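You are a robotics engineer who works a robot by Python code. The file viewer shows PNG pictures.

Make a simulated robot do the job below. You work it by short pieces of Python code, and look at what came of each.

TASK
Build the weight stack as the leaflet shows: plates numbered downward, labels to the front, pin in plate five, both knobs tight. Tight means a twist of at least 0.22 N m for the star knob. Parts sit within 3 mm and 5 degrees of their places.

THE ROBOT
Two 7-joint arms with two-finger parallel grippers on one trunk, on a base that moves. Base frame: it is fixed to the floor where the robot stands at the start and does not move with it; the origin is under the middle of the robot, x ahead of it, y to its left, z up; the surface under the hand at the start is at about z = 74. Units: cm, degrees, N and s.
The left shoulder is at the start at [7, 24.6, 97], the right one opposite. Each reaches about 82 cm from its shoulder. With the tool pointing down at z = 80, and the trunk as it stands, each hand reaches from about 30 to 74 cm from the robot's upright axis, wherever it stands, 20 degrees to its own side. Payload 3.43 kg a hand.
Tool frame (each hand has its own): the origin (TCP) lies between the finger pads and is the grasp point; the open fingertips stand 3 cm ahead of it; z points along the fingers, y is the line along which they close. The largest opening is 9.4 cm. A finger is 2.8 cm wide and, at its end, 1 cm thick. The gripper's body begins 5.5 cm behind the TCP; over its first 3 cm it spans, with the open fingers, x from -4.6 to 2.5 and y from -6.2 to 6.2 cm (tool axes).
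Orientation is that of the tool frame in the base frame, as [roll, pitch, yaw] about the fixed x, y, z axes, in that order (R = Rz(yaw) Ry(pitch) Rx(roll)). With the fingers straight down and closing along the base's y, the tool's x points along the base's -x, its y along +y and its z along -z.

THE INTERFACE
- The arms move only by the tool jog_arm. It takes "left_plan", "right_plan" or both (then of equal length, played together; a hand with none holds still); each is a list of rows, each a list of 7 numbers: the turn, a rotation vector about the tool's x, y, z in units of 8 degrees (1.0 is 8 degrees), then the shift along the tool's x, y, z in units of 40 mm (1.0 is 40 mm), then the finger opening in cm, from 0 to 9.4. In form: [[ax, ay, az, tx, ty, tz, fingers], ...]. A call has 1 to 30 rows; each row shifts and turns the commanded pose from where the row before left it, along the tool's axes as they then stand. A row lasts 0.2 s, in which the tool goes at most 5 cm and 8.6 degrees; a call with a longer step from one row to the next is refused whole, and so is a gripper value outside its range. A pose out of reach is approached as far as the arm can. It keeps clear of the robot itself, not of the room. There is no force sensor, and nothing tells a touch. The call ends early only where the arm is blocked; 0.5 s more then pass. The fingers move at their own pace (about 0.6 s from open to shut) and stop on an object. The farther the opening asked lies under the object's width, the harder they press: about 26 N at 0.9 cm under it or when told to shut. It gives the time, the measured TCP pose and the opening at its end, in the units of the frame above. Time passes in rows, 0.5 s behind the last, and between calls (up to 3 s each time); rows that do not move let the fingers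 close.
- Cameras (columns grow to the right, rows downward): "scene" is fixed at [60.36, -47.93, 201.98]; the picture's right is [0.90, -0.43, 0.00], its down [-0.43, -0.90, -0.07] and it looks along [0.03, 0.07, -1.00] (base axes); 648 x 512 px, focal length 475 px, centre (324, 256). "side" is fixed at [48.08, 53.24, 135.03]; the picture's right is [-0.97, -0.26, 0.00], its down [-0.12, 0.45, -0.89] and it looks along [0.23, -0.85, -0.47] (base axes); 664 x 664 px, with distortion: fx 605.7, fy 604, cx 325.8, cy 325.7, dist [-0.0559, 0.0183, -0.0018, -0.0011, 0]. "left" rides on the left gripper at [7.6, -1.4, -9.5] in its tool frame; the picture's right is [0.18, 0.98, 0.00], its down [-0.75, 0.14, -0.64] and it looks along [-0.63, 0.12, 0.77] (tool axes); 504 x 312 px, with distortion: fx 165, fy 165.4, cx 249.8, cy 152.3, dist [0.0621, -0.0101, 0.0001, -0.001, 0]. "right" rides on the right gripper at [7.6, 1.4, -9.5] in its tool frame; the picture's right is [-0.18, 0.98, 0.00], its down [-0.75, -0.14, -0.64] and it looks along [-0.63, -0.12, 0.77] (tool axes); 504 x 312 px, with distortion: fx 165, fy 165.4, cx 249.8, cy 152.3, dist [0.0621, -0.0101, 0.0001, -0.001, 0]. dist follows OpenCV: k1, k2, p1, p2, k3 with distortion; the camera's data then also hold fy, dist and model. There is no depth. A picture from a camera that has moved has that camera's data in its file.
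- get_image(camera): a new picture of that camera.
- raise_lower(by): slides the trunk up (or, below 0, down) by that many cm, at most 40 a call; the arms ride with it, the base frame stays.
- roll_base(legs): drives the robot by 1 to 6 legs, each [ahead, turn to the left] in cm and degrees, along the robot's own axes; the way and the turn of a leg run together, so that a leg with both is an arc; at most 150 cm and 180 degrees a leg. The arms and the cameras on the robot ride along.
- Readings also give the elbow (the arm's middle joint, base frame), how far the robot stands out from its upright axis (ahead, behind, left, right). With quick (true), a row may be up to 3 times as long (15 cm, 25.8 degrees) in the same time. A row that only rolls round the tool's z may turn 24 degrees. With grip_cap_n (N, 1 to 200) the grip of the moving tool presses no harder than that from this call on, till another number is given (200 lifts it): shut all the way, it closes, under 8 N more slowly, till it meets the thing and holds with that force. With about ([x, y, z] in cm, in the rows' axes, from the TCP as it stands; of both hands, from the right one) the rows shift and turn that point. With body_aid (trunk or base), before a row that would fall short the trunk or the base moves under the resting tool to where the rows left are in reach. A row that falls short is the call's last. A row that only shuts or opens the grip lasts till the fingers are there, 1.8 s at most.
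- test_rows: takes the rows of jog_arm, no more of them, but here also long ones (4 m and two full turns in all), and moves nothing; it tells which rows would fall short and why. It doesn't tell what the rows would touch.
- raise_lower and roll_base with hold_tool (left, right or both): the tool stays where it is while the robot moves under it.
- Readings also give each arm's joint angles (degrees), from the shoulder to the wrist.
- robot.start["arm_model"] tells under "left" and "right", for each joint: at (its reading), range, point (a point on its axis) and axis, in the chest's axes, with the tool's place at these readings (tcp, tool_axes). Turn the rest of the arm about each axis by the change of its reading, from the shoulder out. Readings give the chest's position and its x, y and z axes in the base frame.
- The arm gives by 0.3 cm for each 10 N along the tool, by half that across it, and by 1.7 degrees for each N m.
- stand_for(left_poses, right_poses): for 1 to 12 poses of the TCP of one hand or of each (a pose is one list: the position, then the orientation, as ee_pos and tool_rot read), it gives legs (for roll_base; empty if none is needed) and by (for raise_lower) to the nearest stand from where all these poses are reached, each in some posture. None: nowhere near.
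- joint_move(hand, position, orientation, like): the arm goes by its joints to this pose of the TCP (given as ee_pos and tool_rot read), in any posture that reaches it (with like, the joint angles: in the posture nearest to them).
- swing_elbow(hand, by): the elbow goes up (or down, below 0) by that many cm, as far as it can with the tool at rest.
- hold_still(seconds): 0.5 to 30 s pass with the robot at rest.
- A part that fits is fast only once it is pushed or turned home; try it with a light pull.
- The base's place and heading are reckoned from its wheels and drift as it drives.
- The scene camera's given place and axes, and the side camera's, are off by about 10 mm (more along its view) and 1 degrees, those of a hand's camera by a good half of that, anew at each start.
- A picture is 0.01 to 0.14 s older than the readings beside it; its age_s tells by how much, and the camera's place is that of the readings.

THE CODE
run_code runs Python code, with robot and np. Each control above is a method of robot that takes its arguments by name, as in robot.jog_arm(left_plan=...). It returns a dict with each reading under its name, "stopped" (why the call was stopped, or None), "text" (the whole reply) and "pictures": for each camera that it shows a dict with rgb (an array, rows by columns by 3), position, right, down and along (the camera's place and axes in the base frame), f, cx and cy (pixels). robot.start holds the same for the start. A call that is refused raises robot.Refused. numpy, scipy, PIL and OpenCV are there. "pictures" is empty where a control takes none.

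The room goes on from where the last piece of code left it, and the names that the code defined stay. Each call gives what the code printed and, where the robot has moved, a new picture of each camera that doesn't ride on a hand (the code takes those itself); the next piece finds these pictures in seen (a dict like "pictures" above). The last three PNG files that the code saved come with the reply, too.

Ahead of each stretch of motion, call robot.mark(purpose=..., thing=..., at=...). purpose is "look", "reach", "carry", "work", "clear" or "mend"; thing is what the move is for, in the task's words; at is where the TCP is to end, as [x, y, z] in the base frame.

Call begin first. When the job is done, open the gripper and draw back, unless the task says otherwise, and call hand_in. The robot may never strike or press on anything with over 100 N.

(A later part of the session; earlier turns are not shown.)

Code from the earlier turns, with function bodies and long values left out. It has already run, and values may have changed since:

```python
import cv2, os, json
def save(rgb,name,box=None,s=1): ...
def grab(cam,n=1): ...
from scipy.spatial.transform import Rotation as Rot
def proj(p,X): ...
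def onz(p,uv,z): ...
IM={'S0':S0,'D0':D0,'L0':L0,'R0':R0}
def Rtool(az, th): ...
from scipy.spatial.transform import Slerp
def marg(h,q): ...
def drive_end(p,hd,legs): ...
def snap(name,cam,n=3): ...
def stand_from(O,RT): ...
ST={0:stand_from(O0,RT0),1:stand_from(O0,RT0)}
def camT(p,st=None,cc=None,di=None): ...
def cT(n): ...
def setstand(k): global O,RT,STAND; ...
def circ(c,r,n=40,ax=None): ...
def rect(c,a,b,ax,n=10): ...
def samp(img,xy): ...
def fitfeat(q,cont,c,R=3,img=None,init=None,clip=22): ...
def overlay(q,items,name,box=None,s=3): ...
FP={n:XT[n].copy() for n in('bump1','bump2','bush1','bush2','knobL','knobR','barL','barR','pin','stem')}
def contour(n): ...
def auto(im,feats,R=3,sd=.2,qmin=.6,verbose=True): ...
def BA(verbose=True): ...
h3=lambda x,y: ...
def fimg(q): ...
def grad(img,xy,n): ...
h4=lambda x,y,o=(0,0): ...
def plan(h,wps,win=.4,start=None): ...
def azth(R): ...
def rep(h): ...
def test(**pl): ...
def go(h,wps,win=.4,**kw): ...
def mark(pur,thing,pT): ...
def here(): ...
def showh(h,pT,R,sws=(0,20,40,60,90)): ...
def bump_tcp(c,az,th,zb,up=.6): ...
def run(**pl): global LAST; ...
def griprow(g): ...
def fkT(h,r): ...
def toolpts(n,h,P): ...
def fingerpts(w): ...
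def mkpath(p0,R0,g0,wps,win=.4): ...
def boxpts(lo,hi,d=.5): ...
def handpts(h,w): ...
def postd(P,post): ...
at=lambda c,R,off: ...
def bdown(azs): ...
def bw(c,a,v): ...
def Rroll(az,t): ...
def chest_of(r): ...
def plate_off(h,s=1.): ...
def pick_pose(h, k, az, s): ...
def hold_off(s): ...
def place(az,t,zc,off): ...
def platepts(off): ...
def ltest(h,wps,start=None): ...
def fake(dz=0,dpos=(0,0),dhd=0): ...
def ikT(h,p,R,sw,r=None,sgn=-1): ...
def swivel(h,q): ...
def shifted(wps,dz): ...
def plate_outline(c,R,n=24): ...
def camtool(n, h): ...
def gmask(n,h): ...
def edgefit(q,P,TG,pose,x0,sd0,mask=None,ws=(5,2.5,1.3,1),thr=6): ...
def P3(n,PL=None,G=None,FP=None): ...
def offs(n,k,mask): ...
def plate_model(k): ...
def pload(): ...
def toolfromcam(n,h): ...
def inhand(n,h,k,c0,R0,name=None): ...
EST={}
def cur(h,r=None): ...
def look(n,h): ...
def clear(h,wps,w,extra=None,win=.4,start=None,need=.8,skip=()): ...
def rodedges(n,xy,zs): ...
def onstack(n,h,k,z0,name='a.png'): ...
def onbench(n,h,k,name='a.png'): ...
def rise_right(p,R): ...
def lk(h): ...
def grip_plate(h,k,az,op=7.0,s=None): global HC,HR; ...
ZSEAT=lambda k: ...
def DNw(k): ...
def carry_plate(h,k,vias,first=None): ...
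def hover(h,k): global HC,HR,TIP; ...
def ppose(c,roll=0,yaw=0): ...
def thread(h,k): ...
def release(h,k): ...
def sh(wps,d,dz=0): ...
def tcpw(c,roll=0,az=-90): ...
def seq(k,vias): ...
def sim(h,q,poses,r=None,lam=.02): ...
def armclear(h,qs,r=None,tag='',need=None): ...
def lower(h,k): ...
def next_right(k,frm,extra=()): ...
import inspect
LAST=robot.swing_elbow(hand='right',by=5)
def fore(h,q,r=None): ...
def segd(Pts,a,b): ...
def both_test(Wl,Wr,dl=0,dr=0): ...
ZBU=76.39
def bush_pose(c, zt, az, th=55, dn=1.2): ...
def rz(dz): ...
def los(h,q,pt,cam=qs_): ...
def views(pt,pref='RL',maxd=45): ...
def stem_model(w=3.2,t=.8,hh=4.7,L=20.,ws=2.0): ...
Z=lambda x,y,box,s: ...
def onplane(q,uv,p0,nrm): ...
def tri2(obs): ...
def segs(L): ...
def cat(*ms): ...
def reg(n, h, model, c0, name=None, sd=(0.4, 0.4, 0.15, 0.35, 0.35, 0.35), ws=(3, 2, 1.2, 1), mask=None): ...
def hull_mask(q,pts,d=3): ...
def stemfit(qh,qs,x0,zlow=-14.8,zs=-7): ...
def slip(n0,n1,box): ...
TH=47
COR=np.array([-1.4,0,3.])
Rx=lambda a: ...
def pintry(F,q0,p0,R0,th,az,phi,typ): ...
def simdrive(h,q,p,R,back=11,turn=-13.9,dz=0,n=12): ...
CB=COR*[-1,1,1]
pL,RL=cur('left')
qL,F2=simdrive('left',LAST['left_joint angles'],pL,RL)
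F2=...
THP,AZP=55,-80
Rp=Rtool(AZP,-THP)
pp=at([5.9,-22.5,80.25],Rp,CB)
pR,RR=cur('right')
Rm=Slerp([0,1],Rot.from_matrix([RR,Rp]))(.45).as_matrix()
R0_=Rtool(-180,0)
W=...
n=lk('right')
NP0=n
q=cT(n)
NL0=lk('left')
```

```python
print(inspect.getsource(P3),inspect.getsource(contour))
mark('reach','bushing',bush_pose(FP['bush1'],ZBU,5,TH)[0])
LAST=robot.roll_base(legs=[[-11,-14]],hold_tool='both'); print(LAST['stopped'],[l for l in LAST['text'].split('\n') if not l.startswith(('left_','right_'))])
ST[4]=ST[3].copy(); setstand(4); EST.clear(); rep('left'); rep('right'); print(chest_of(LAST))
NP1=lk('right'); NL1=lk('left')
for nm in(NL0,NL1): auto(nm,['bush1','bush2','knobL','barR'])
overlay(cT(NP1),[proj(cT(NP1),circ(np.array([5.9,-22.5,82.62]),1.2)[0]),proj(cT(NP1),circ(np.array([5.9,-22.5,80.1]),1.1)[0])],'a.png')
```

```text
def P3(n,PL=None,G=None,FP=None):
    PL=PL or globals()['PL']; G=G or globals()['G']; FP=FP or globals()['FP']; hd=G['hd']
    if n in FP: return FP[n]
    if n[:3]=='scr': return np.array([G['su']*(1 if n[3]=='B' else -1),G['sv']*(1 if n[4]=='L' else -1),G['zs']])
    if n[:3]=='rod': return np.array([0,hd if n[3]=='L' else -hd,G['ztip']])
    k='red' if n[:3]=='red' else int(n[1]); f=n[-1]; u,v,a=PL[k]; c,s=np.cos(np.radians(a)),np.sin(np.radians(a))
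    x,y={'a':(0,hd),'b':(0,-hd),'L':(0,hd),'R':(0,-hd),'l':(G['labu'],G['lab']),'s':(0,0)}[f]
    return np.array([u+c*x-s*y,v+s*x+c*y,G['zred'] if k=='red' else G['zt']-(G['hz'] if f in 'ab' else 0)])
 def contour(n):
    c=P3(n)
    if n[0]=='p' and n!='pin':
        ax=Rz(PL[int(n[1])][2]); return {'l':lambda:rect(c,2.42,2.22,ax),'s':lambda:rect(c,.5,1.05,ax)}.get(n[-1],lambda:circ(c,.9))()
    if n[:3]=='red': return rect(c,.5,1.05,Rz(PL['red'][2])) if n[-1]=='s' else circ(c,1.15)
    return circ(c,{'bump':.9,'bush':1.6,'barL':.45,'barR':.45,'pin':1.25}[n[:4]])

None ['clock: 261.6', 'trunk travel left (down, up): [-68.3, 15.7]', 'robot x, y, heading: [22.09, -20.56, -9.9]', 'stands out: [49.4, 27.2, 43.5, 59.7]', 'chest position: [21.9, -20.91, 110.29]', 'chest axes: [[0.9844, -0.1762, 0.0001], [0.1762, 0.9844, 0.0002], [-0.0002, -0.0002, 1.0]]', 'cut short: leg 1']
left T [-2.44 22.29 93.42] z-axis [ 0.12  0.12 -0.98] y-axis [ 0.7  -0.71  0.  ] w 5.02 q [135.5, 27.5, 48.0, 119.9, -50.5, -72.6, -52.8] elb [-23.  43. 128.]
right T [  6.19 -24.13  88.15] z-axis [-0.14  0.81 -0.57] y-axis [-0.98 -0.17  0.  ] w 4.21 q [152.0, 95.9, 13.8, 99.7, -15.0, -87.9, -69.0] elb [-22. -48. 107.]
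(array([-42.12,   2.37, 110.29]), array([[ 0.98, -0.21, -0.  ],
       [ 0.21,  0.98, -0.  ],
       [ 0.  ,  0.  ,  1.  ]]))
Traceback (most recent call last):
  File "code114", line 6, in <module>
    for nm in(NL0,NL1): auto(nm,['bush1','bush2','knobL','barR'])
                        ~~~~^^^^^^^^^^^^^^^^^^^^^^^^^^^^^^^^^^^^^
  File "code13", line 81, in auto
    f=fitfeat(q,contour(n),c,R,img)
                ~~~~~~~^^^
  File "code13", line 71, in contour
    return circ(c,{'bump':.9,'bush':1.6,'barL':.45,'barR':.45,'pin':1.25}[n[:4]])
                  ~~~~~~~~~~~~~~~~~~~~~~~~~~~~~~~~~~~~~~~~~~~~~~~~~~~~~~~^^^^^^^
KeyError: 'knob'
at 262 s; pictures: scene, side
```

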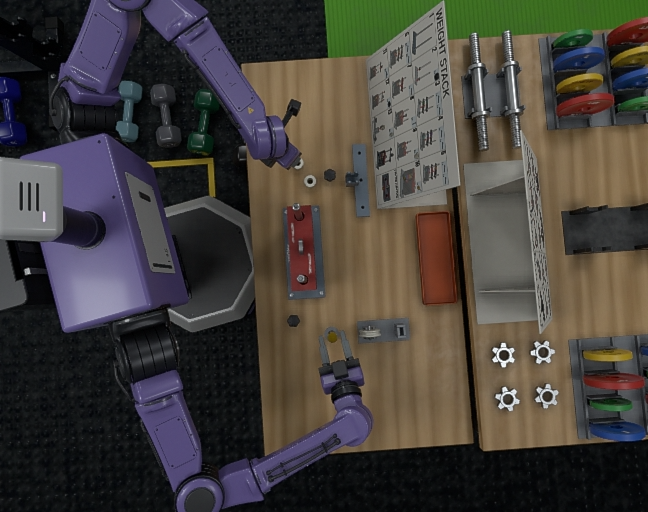

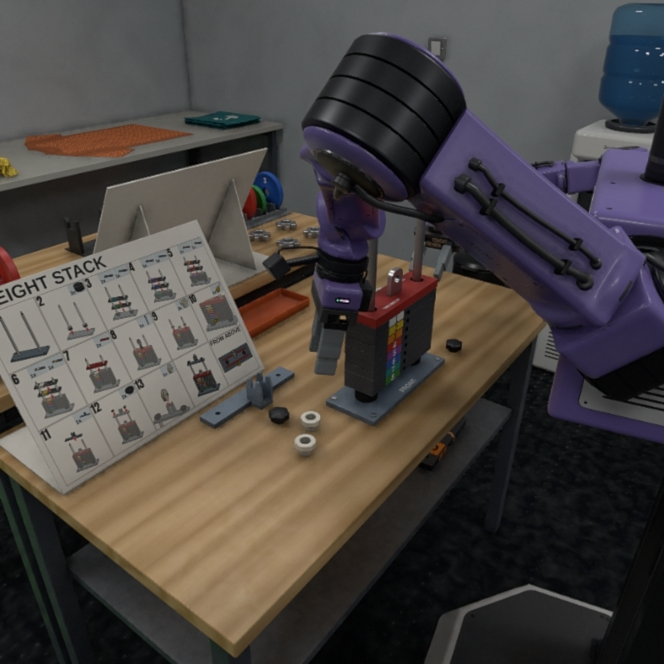

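```python
def simdrive(h,q,p,R,back=10,turn=-12.3,n=12,h0=12.3):
    out=[np.array(q,float)]
    for t in np.linspace(0,1,n+1)[1:]:
        a=np.radians(h0+turn*t/2); F=fake(0,(-back*t*np.cos(a),-back*t*np.sin(a)),turn*t); out.append(sim(h,out[-1],[(p,R)],F)[-1])
    return np.array(out),F
p,R=cur('right'); q0=LAST['right_joint angles']; print(swivel('right',q0)); qs,F2=simdrive('right',q0,p,R); print(qs.round(0))
for sw in(100,90,80,70,60,50):
    q=ikT('right',p,R,sw)
    if q is None: print(sw,None); continue
    qs,F2=simdrive('right',q,p,R); print(sw,q.round(0),fore('right',q)[1].round(0),'max step',abs(np.diff(qs,axis=0)).max(0).round(1),'end',qs[-1].round(0),swivel('right',qs[-1]))
```

```text
86
[[152.  96.  14. 100. -15. -88. -69.]
 [146.  79.   9.  97.  -0. -80. -84.]
 [137.  74.  15.  94.   6. -79. -88.]
 [131.  69.  19.  92.  10. -79. -90.]
 [127.  65.  22.  89.  13. -79. -92.]
 [123.  61.  25.  86.  16. -80. -92.]
 [120.  58.  27.  82.  18. -81. -93.]
 [117.  54.  29.  79.  21. -82. -93.]
 [114.  51.  31.  75.  23. -84. -92.]
 [111.  48.  33.  71.  25. -86. -92.]
 [108.  45.  34.  67.  27. -88. -91.]
 [106.  41.  36.  62.  29. -90. -90.]
 [103.  38.  38.  57.  31. -93. -89.]]
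100 [165. 107.  10.  99. -22. -98. -58.] [-24. -47. 102.] max step [25.8 20.2 15.1  5.1 18.5 15.7 18.5] end [104.  37.  35.  57.  34. -93. -90.] 43
90 [159.  99.   9.  99. -17. -91. -66.] [-23. -48. 105.] max step [13.5 21.1  5.4  5.1 18.7 12.  19.9] end [103.  38.  37.  57.  31. -93. -89.] 46
80 [118.  91.  44.  99. -11. -85. -74.] [-22. -48. 109.] max step [2.  4.9 1.1 5.1 3.1 2.6 2.5] end [ 97.  42.  52.  57.  19. -94. -83.] 59
70 [167.  83. -10.  99.  -3. -80. -82.] [-21. -48. 113.] max step [21.9  6.1 20.8  5.1  5.8  2.8  4.2] end [103.  38.  38.  57.  31. -93. -89.] 46
60 [160.  75.  -9.  99.   5. -77. -90.] [-19. -47. 116.] max step [11.7  3.9 12.4  5.1  3.6  2.8  1.9] end [104.  37.  35.  57.  33. -93. -90.] 44
50 [155.  67. -11.  99.  15. -75. -99.] [-17. -45. 119.] max step [7.3 3.1 8.  5.1 2.3 2.8 1.7] end [105.  35.  31.  57.  37. -94. -91.] 40
at 262 s; pictures: none, as the robot has not moved
```

```python
LAST=robot.swing_elbow(hand='right',by=9); rep('right'); p,R=cur('right'); q0=LAST['right_joint angles']; print(swivel('right',q0)); qs,F2=simdrive('right',q0,p,R); print(qs.round(0))
```

```text
right T [  6.24 -24.12  88.16] z-axis [-0.14  0.81 -0.57] y-axis [-0.98 -0.17  0.  ] w 4.21 q [133.2, 92.1, 29.3, 99.5, -11.9, -84.7, -73.6] elb [-22. -48. 109.]
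81
[[133.  92.  29. 100. -12. -85. -74.]
 [131.  85.  27.  97.  -6. -82. -79.]
 [128.  79.  28.  94.  -1. -80. -83.]
 [124.  74.  29.  92.   3. -80. -86.]
 [121.  69.  31.  89.   7. -80. -87.]
 [118.  65.  33.  86.  10. -80. -89.]
 [115.  61.  35.  83.  12. -81. -89.]
 [113.  58.  36.  79.  15. -82. -89.]
 [110.  54.  38.  75.  17. -84. -89.]
 [108.  51.  39.  72.  19. -86. -89.]
 [105.  47.  41.  67.  21. -88. -89.]
 [103.  44.  42.  63.  23. -90. -88.]
 [101.  40.  44.  58.  25. -93. -87.]]
at 264 s; pictures: scene, side
```

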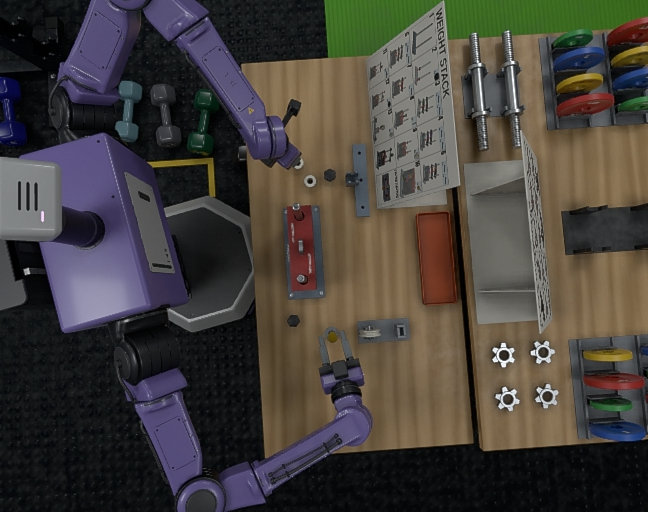

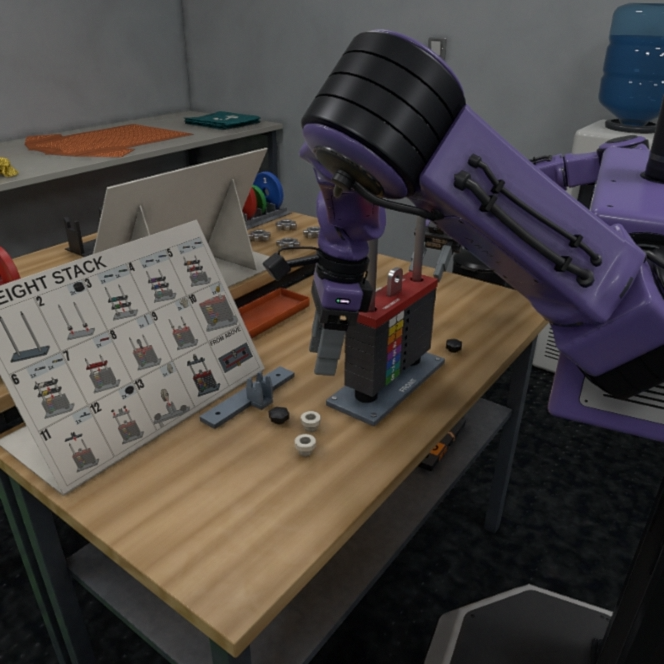

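```python
LAST=robot.roll_base(legs=[[-10,-12.4]],hold_tool='both'); print(LAST['stopped'],[l for l in LAST['text'].split('\n') if not l.startswith(('left_','right_'))])
ST[5]=ST[3].copy(); del ST[4]; 
for k in (NP1,NL1): IM[k]['stand']=3
setstand(5); EST.clear(); rep('left'); rep('right'); print(chest_of(LAST))
NP1=lk('right'); NL1=lk('left')
for nm in(NL0,NL1): auto(nm,['bush1','bush2','barR','scrFL','scrBL'][:3])
overlay(cT(NP1),[proj(cT(NP1),circ(np.array([5.9,-22.5,82.62]),1.2)[0]),proj(cT(NP1),circ(np.array([5.9,-22.5,80.1]),1.1)[0])],'a.png')
```

```text
None ['clock: 267.3', 'trunk travel left (down, up): [-68.3, 15.7]', 'robot x, y, heading: [12.89, -18.14, -22.4]', 'stands out: [66.1, 27.2, 48.5, 49.3]', 'chest position: [12.53, -18.18, 110.38]', 'chest axes: [[0.9237, -0.383, -0.0003], [0.383, 0.9237, 0.0001], [0.0003, -0.0002, 1.0]]']
left T [-2.27 22.49 93.42] z-axis [ 0.12  0.12 -0.98] y-axis [ 0.71 -0.71  0.  ] w 5.02 q [135.6, 37.2, 39.1, 110.5, -50.3, -75.7, -58.8] elb [-26.  42. 126.]
right T [  6.5  -24.09  88.07] z-axis [-0.14  0.81 -0.57] y-axis [-0.98 -0.18  0.  ] w 4.21 q [100.9, 39.7, 43.5, 57.4, 26.0, -93.1, -86.5] elb [-21. -40. 113.]
(array([-51.83,   1.33, 110.38]), array([[ 1.,  0.,  0.],
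       [-0.,  1., -0.],
       [-0.,  0.,  1.]]))
L73 bush1[0.5 0.4]r-0.1q1.0 bush2[0.5 0.4]r-0.1q1.0 barR[0.3 0.4]r-0.3q1.0
L77 bush1[1.5 0.4]r-0.2q1.0 bush2[1.3 0.2]r-0.1q1.0 barR[0.7 0.4]r-0.3q1.0
at 267 s; pictures: scene, side, a.png
```

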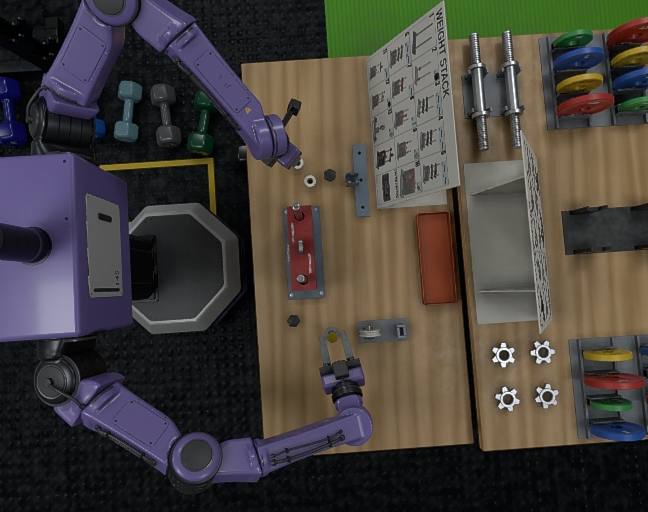

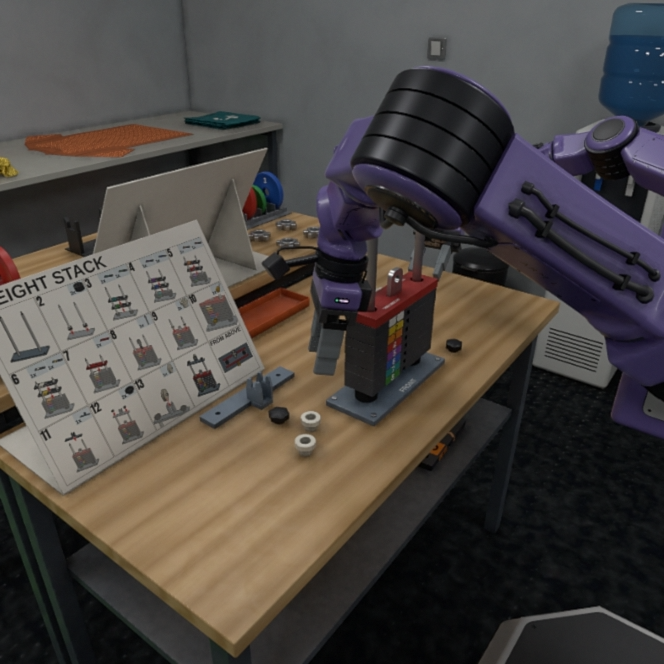

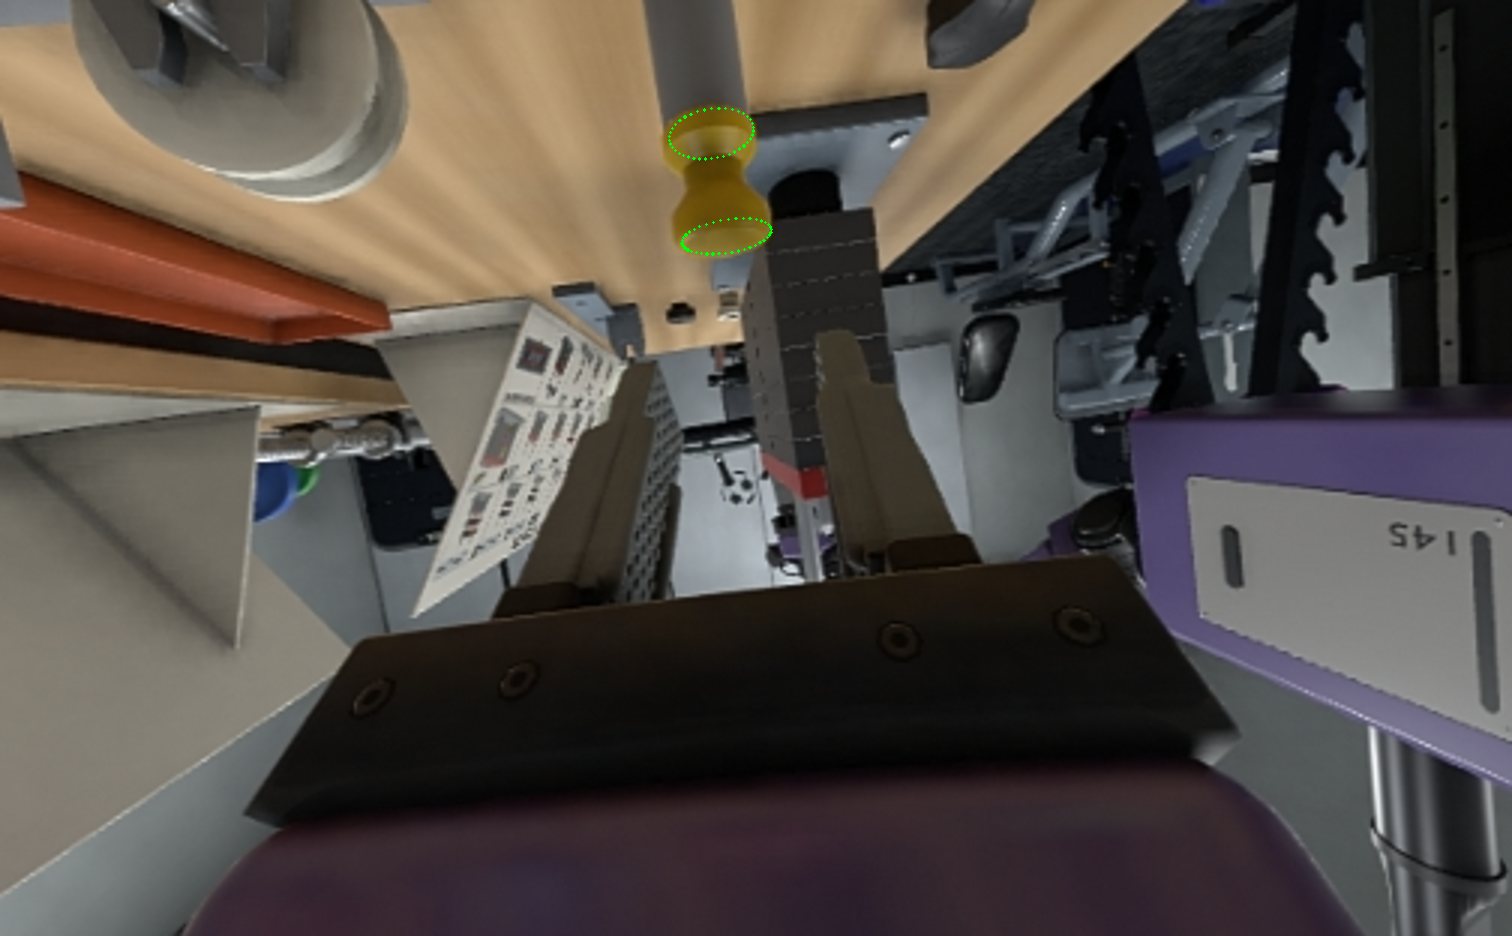

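```python
for nm in(NP0,NP1): auto(nm,['pin'],qmin=.4)
sc=grab('scene',6)
BA(); EST.clear()
print({k:FP[k] for k in('bush1','bush2','pin')})
pL,RL=cur('left'); AZB=5; pb,Rb=bush_pose(FP['bush1'],ZBU,AZB,TH)
W=[(pb+[-.5,0,8],Slerp([0,1],Rot.from_matrix([RL,Rb]))(.7).as_matrix(),4.8,16),(pb+[0,0,3],Rb,None,12)]
W2=[(pb,Rb,None,10),(pb+[0,0,4],Rb,None,10),(*bush_pose([0,19],92,AZB,TH),None,22),(*bush_pose([0,14],109.8,0,TH),None,22),(*bush_pose([0,-3],110.5,-10,TH),None,22),(*bush_pose([0,-7.5],110,-10,TH),None,10),(*bush_pose([0,-7.5],93.6,-10,TH),None,10)]
clear('left',W+W2,4.8,need=0); ps,_=mkpath(pL,RL,0,W+W2); armclear('left',sim('left',LAST['left_joint angles'],ps)); ltest('left',W+W2)
```

```text
R72 pin[0.2 0.4]r-0.5q0.5
R76 pin[-0.  -0.1]r0.1q0.5
chi2 123 of 628
left [-0.52  0.   -0.43  0.74 -0.28  0.05] sd [0.05 0.04 0.07 0.05 0.04 0.05]
right [ 0.08  0.07  0.06 -0.03  0.65 -0.17] sd [0.05 0.07 0.06 0.07 0.05 0.05]
stand [ 59.98 -39.29 -22.47] sd [0.06 0.07 0.15] {'zt': 75.63, 'zred': 75.56, 'lab': 3.77, 'labu': -0.0, 'su': 4.04, 'sv': 11.21, 'zs': 75.36, 'ztip': 106.58, 'hd': 7.5, 'hz': 0.1} sd zt 0.06
{'bush1': array([-0.05, 24.2 , 76.38]), 'bush2': array([ 2.99, 19.01, 76.38]), 'pin': array([  5.89, -22.51,  82.69])}
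clearance {'fingers-table': (2.42, 9), 'fingers-rodL': (1.26, 18), 'fingers-rodR': (1.52, 25), 'body-rodR': (2.76, 33), 'fingers-stem': (1.24, 33), 'camera-rodR': (1.87, 33)}
 arm {} joint margin [16. 16. 84. 12. 20. 90. 94.] end q [135.  -7.  51. 104. -93. -55. -53.] elb [-23.  20. 129.]
left every row is in reach
at 267 s; pictures: scene, side
```

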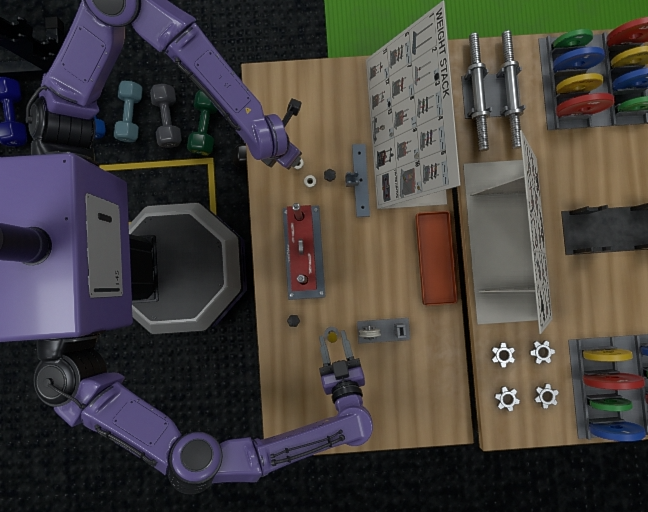

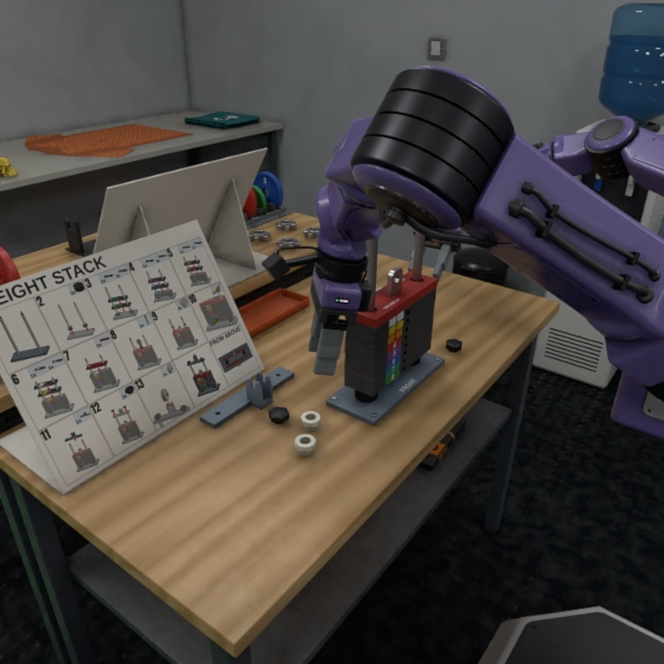

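```python
mark('reach','bushing',pb); go('left',W); n=lk('left'); auto(n,['bush1','bush2']); q=cT(n)
overlay(q,[proj(q,circ(FP['bush1'],1.6)[0]),proj(q,circ(FP['bush1'],.85)[0]),(proj(q,circ(FP['bush1']-[0,0,.9],1.6)[0]),'red'),proj(q,circ(FP['bush2'],1.6)[0])],'a.png',(170,50,370,200),7)
f=fitfeat(q,circ(FP['bush1'],1.6),FP['bush1'],3); print(onz(q,f['uv'],ZBU),f['dr'])
```

```text
rows 10 t 269.8 chest z 110.2
left T [-1.24 24.08 81.33] z-axis [ 0.73  0.06 -0.69] y-axis [ 0.08 -1.   -0.  ] w 4.85 q [118.1, 42.2, 28.0, 125.7, -141.2, -64.1, -40.3] elb [-24.  44. 118.]
L78 bush1[-0.4  1.1]r-0.0q0.9 bush2[-0.2  1. ]r-0.0q0.6
[[-0.18 24.22 76.39]] -0.02151379625870311
at 270 s; pictures: scene, side, a.png
```

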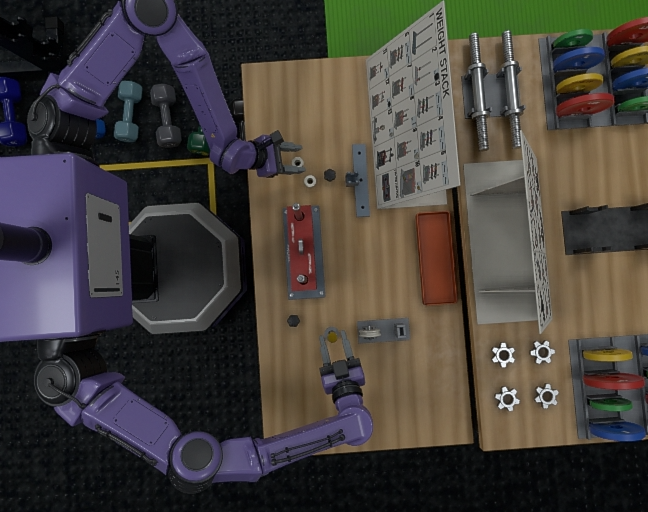

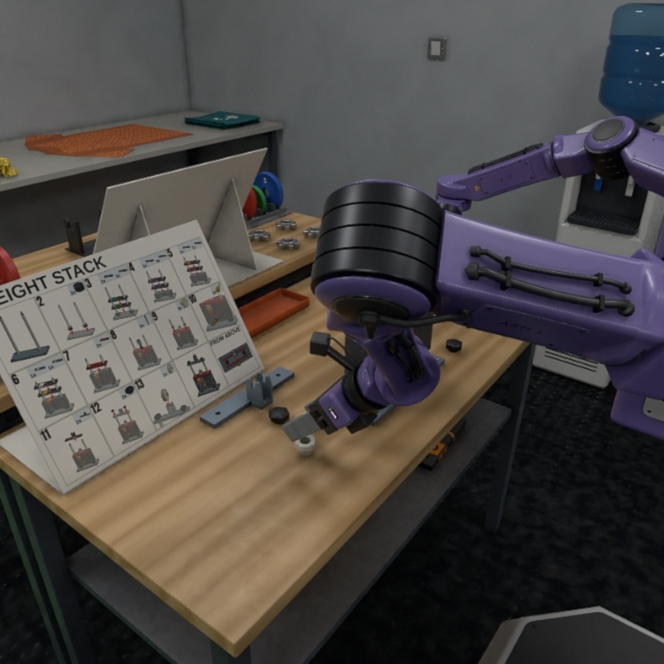

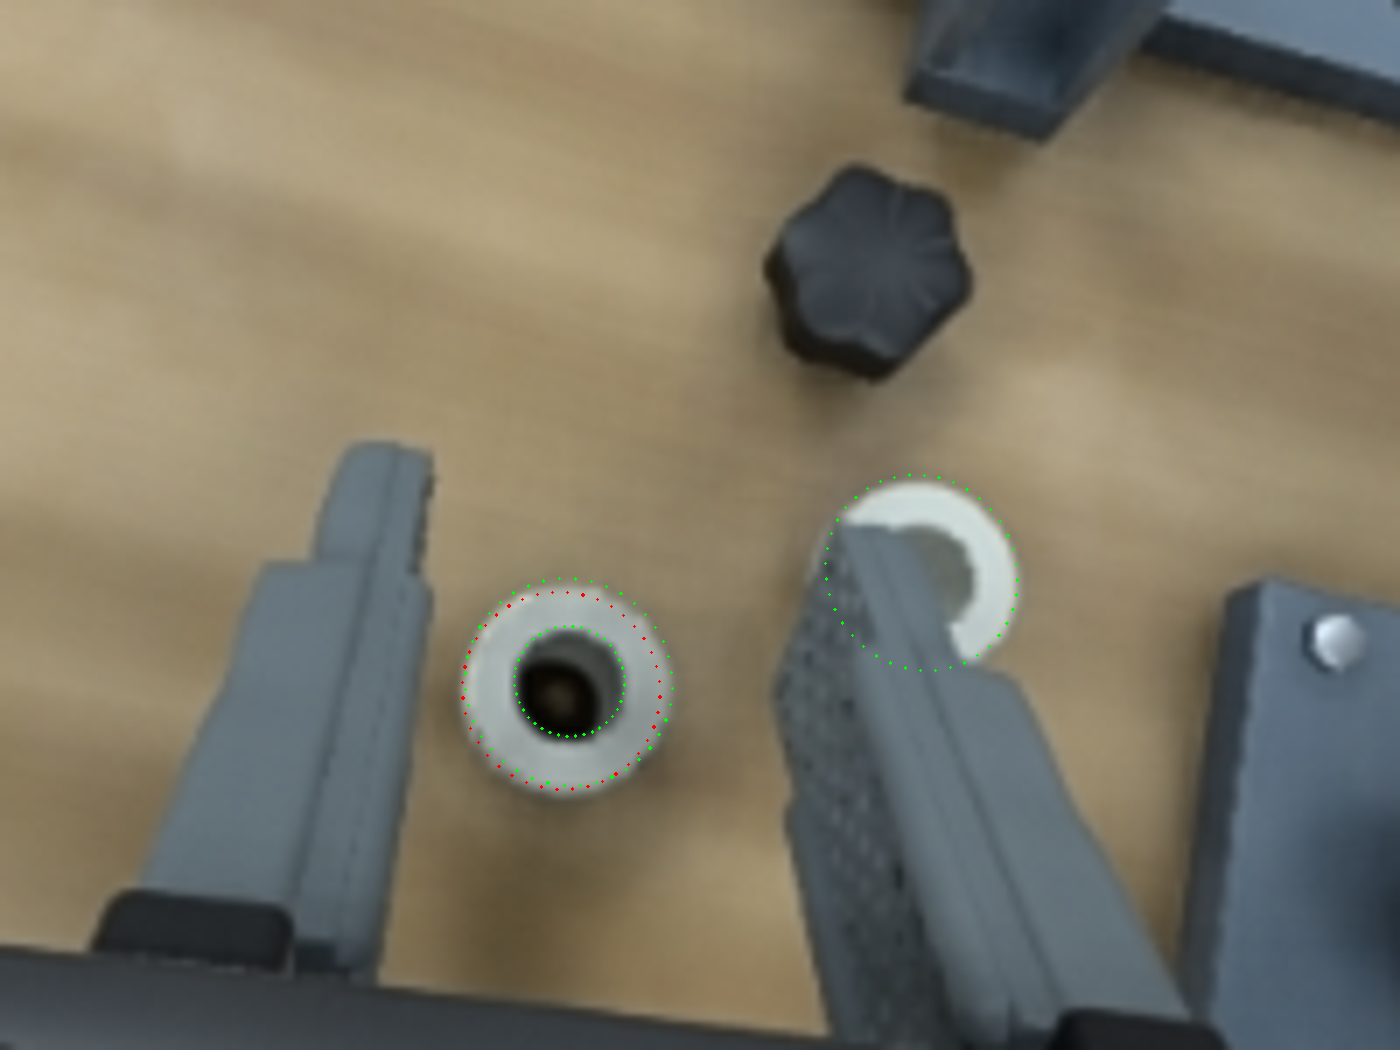

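```python
def ring_in_hand(n,h,c0,R0,ro=1.6,ri=.85,name=None,sd=(.3,.3,.15,2,2,.01)):
    q=camtool(n,h); P,TG=cat(circ(np.zeros(3),ro,60),circ(np.zeros(3),ri,40))
    x,c,R,e,st=edgefit(q,P,TG,lambda x:(c0+R0@x[:3],R0@Rot.from_rotvec(np.radians(x[3:])).as_matrix()),np.zeros(6),np.array(sd),None,ws=(4,2,1.2,1))
    print('ring in hand: change',x,st,'centre',c)
    if name: overlay(q,[e],name,(190,80,320,200),9)
    return c,R
def grip_bush(c,az):
    global BC,BR
    pb,Rb=bush_pose(c,ZBU,az,TH,1.3); mark('reach','bushing',pb); go('left',[(pb,Rb,None,5)]); e=cur('left')[0]-pb; print('err',e); assert np.linalg.norm(e)<.4
    run(left=griprow(0)); assert 2.85<LAST['left_width']<3.35
    n=lk('left'); p,R=cur('left'); BC,BR=ring_in_hand(n,'left',R.T@(np.r_[c[:2],ZBU]-p),R.T,name='a.png'); return n
NB1=grip_bush(np.array([-.15,24.22]),AZB)
```

```text
rows 6 t 271.2 chest z 110.2
left T [-1.34 24.17 78.22] z-axis [ 0.73  0.07 -0.68] y-axis [ 0.09 -1.   -0.  ] w 4.85 q [111.7, 40.5, 28.6, 122.4, -146.1, -65.4, -35.7] elb [-23.  44. 116.]
err [0.04 0.06 0.06]
rows 1 t 272.2 chest z 110.2
left T [-1.32 24.17 78.19] z-axis [ 0.73  0.07 -0.68] y-axis [ 0.09 -1.   -0.  ] w 3.09 q [111.6, 40.4, 28.6, 122.3, -146.1, -65.4, -35.8] elb [-23.  43. 117.]
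ring in hand: change [ 0.01 -0.18 -0.12  7.16  0.28  0.  ] (88, 0.21) centre [-0.57  0.08  2.21]
at 272 s; pictures: scene, side, a.png
```

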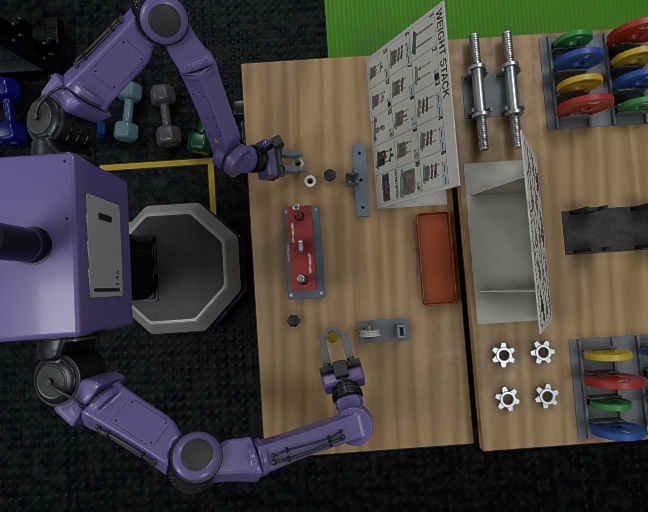

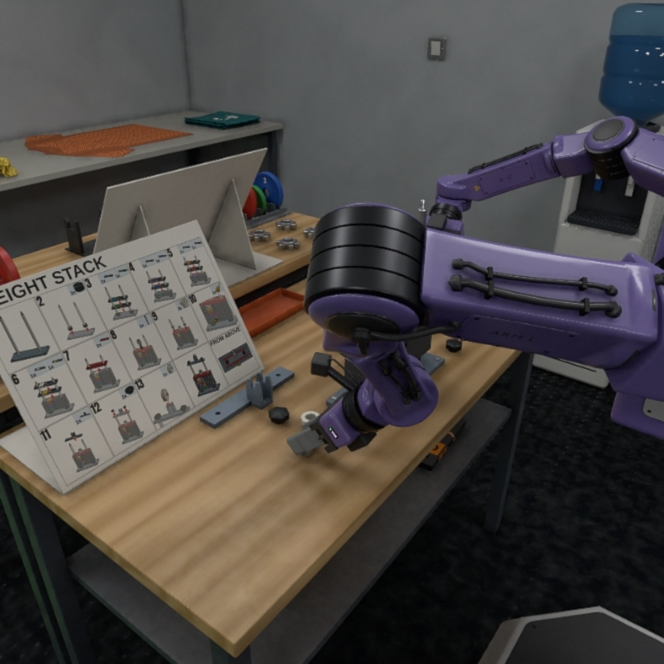

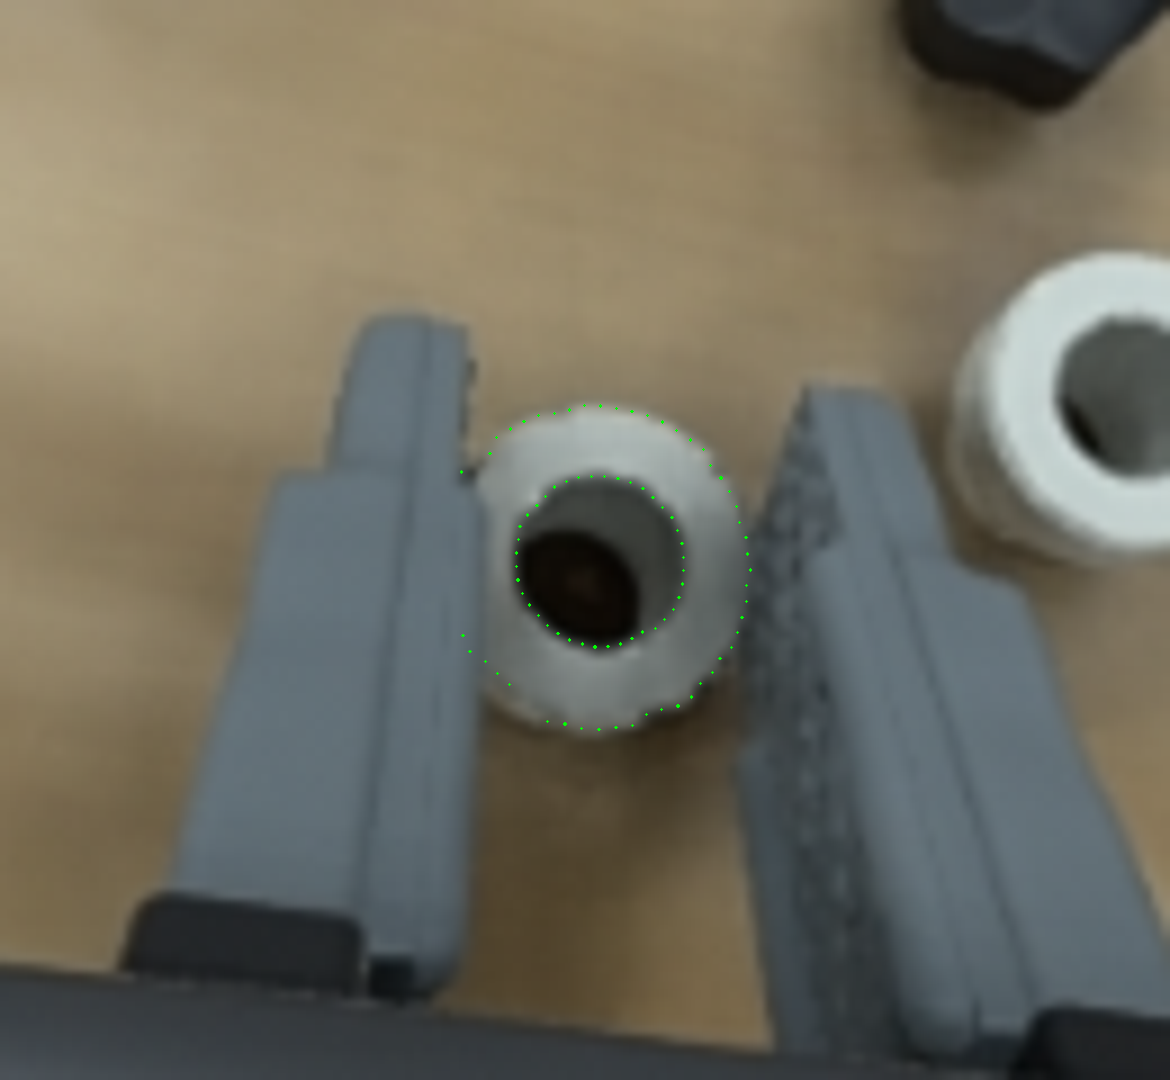

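```python
def bush_fit(n,c0,R0,name='a.png',sd=(.3,.3,.1,3,3,.01),bottom=True):
    q=camtool(n,'left'); ms=[circ(np.zeros(3),.85,40)]
    P,TG=circ(np.zeros(3),1.6,60); k=abs((P@R0.T)[:,1])<1.05; ms.append((P[k],TG[k]))
    if bottom:
        P,TG=circ(np.array([0,0,-2.3]),.85,50); uv=proj(q,P@R0.T+c0); top=proj(q,circ(np.zeros(3),.72,40)[0]@R0.T+c0).astype(np.float32); k=np.array([cv2.pointPolygonTest(top,(float(a),float(b)),False)>0 for a,b in uv]); ms.append((P[k],TG[k]))
    P,TG=cat(*ms); x,c,R,e,st=edgefit(q,P,TG,lambda x:(c0+R0@x[:3],R0@Rot.from_rotvec(np.radians(x[3:])).as_matrix()),np.zeros(6),np.array(sd),None,ws=(3,2,1.2,1))
    print('bushing in hand: change',x,st,'centre',c); overlay(q,[e,(proj(q,P@R0.T+c0),'red')],name,(225,110,290,175),16); return c,R
p,R=cur('left'); BC,BR=bush_fit(NB1,np.array([-.55,.07,2.12]),R.T)
```

```text
bushing in hand: change [ 0.04 -0.    0.    0.16  0.81 -0.  ] (83, 0.1) centre [-0.52  0.07  2.15]
at 272 s; pictures: a.png
```

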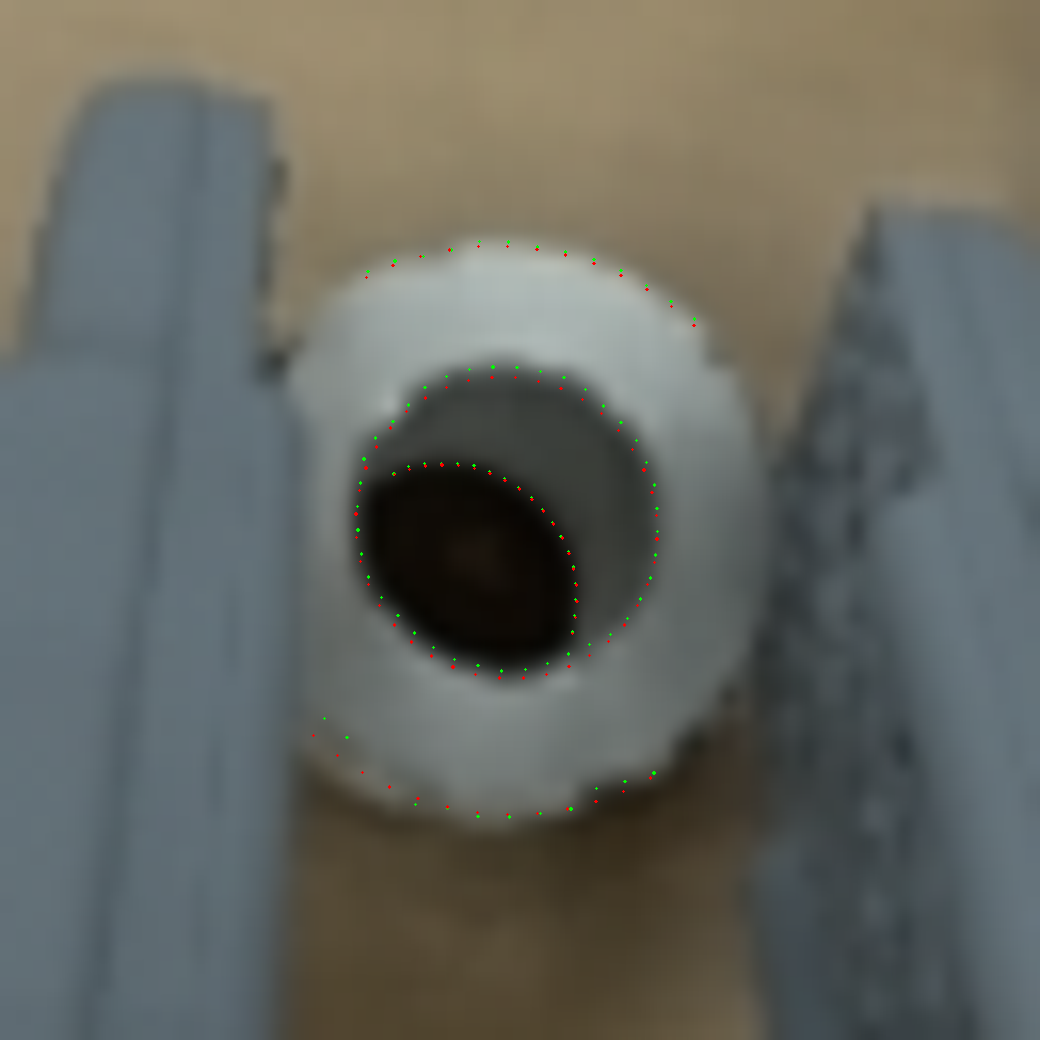

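```python
def bpose(c,az): R=Rtool(az,TH); return np.array(c,float)-R@BC,R
def bload(): return np.vstack([circ(np.array([0,0,z]),r,16)[0] for z,r in((0,1.6),(-.9,1.6),(-2.4,1.1),(-2.4,0))])@BR.T+BC
def bush_look(rod,zs=104.75):
    global BC,BR
    n=lk('left'); BC,BR=bush_fit(n,BC,Rtool(0,TH).T,name='b.png',bottom=False,sd=(.2,.2,.05,.3,.3,.01)); q=cT(n); p,R=toolfromcam(n,'left'); tip=np.array([0,rod,106.6]); c=p+R@BC; print('bushing top',c,'bottom',c+R@BR@[0,0,-2.35])
    overlay(q,[proj(q,circ(tip,.3)[0]),(proj(q,circ(np.array([0,rod,zs]),.8)[0]),'red'),(proj(q,circ(c-[0,0,2.35],.85)[0]),'cyan')],'a.png',(230,115,285,170),18); return n
p,R=cur('left'); AZ2=-10
W=[(p+[0,0,4],R,None,10),(*bpose([0,19,92],AZB),None,22),(*bpose([0,14.5,109.8],0),None,22),(*bpose([0,7,110.9],-3),None,22),(*bpose([0,-3.5,110.5],AZ2),None,22),(*bpose([0,-7.5,109.9],AZ2),None,9)]
clear('left',W,3.2,bload(),need=.8); assert ltest('left',W+[(*bpose([0,-7.5,93.4],AZ2),)])
mark('carry','bushing',bpose([0,-7.5,93.4],AZ2)[0]); go('left',W); n=bush_look(-7.5)
sc=grab('scene',6); qq=camT(sc); uv=proj(qq,np.array([0,-7.5,109.9]))[0]; overlay(qq,[proj(qq,circ(np.array([0,-7.5,109.9]),1.6)[0]),(proj(qq,circ(np.array([0,-7.5,106.6]),.35,12)[0]),'red')],'c.png',(int(uv[0])-20,int(uv[1])-20,int(uv[0])+20,int(uv[1])+20),20)
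```

```text
clearance {'fingers-table': (1.26, 0), 'load-table': (0.07, 0), 'fingers-rodL': (2.19, 11), 'load-rodL': (1.29, 11), 'fingers-rodR': (2.06, 16), 'load-rodR': (0.8, 17)}
left every row is in reach
rows 18 t 276.5 chest z 110.43
left T [ -1.06  -7.1  111.75] z-axis [ 0.72 -0.13 -0.69] y-axis [-0.17 -0.99  0.  ] w 3.09 q [145.2, 3.7, 62.9, 98.4, -66.8, -65.1, -77.5] elb [-27.  25. 134.]
bushing in hand: change [-0.01  0.01  0.03  0.01 -0.01 -0.  ] (64, 0.14) centre [-0.5   0.06  2.12]
bushing top [ -0.03  -7.42 109.91] bottom [ -0.05  -7.43 107.56]
at 276 s; pictures: scene, side, b.png, a.png, c.png
```

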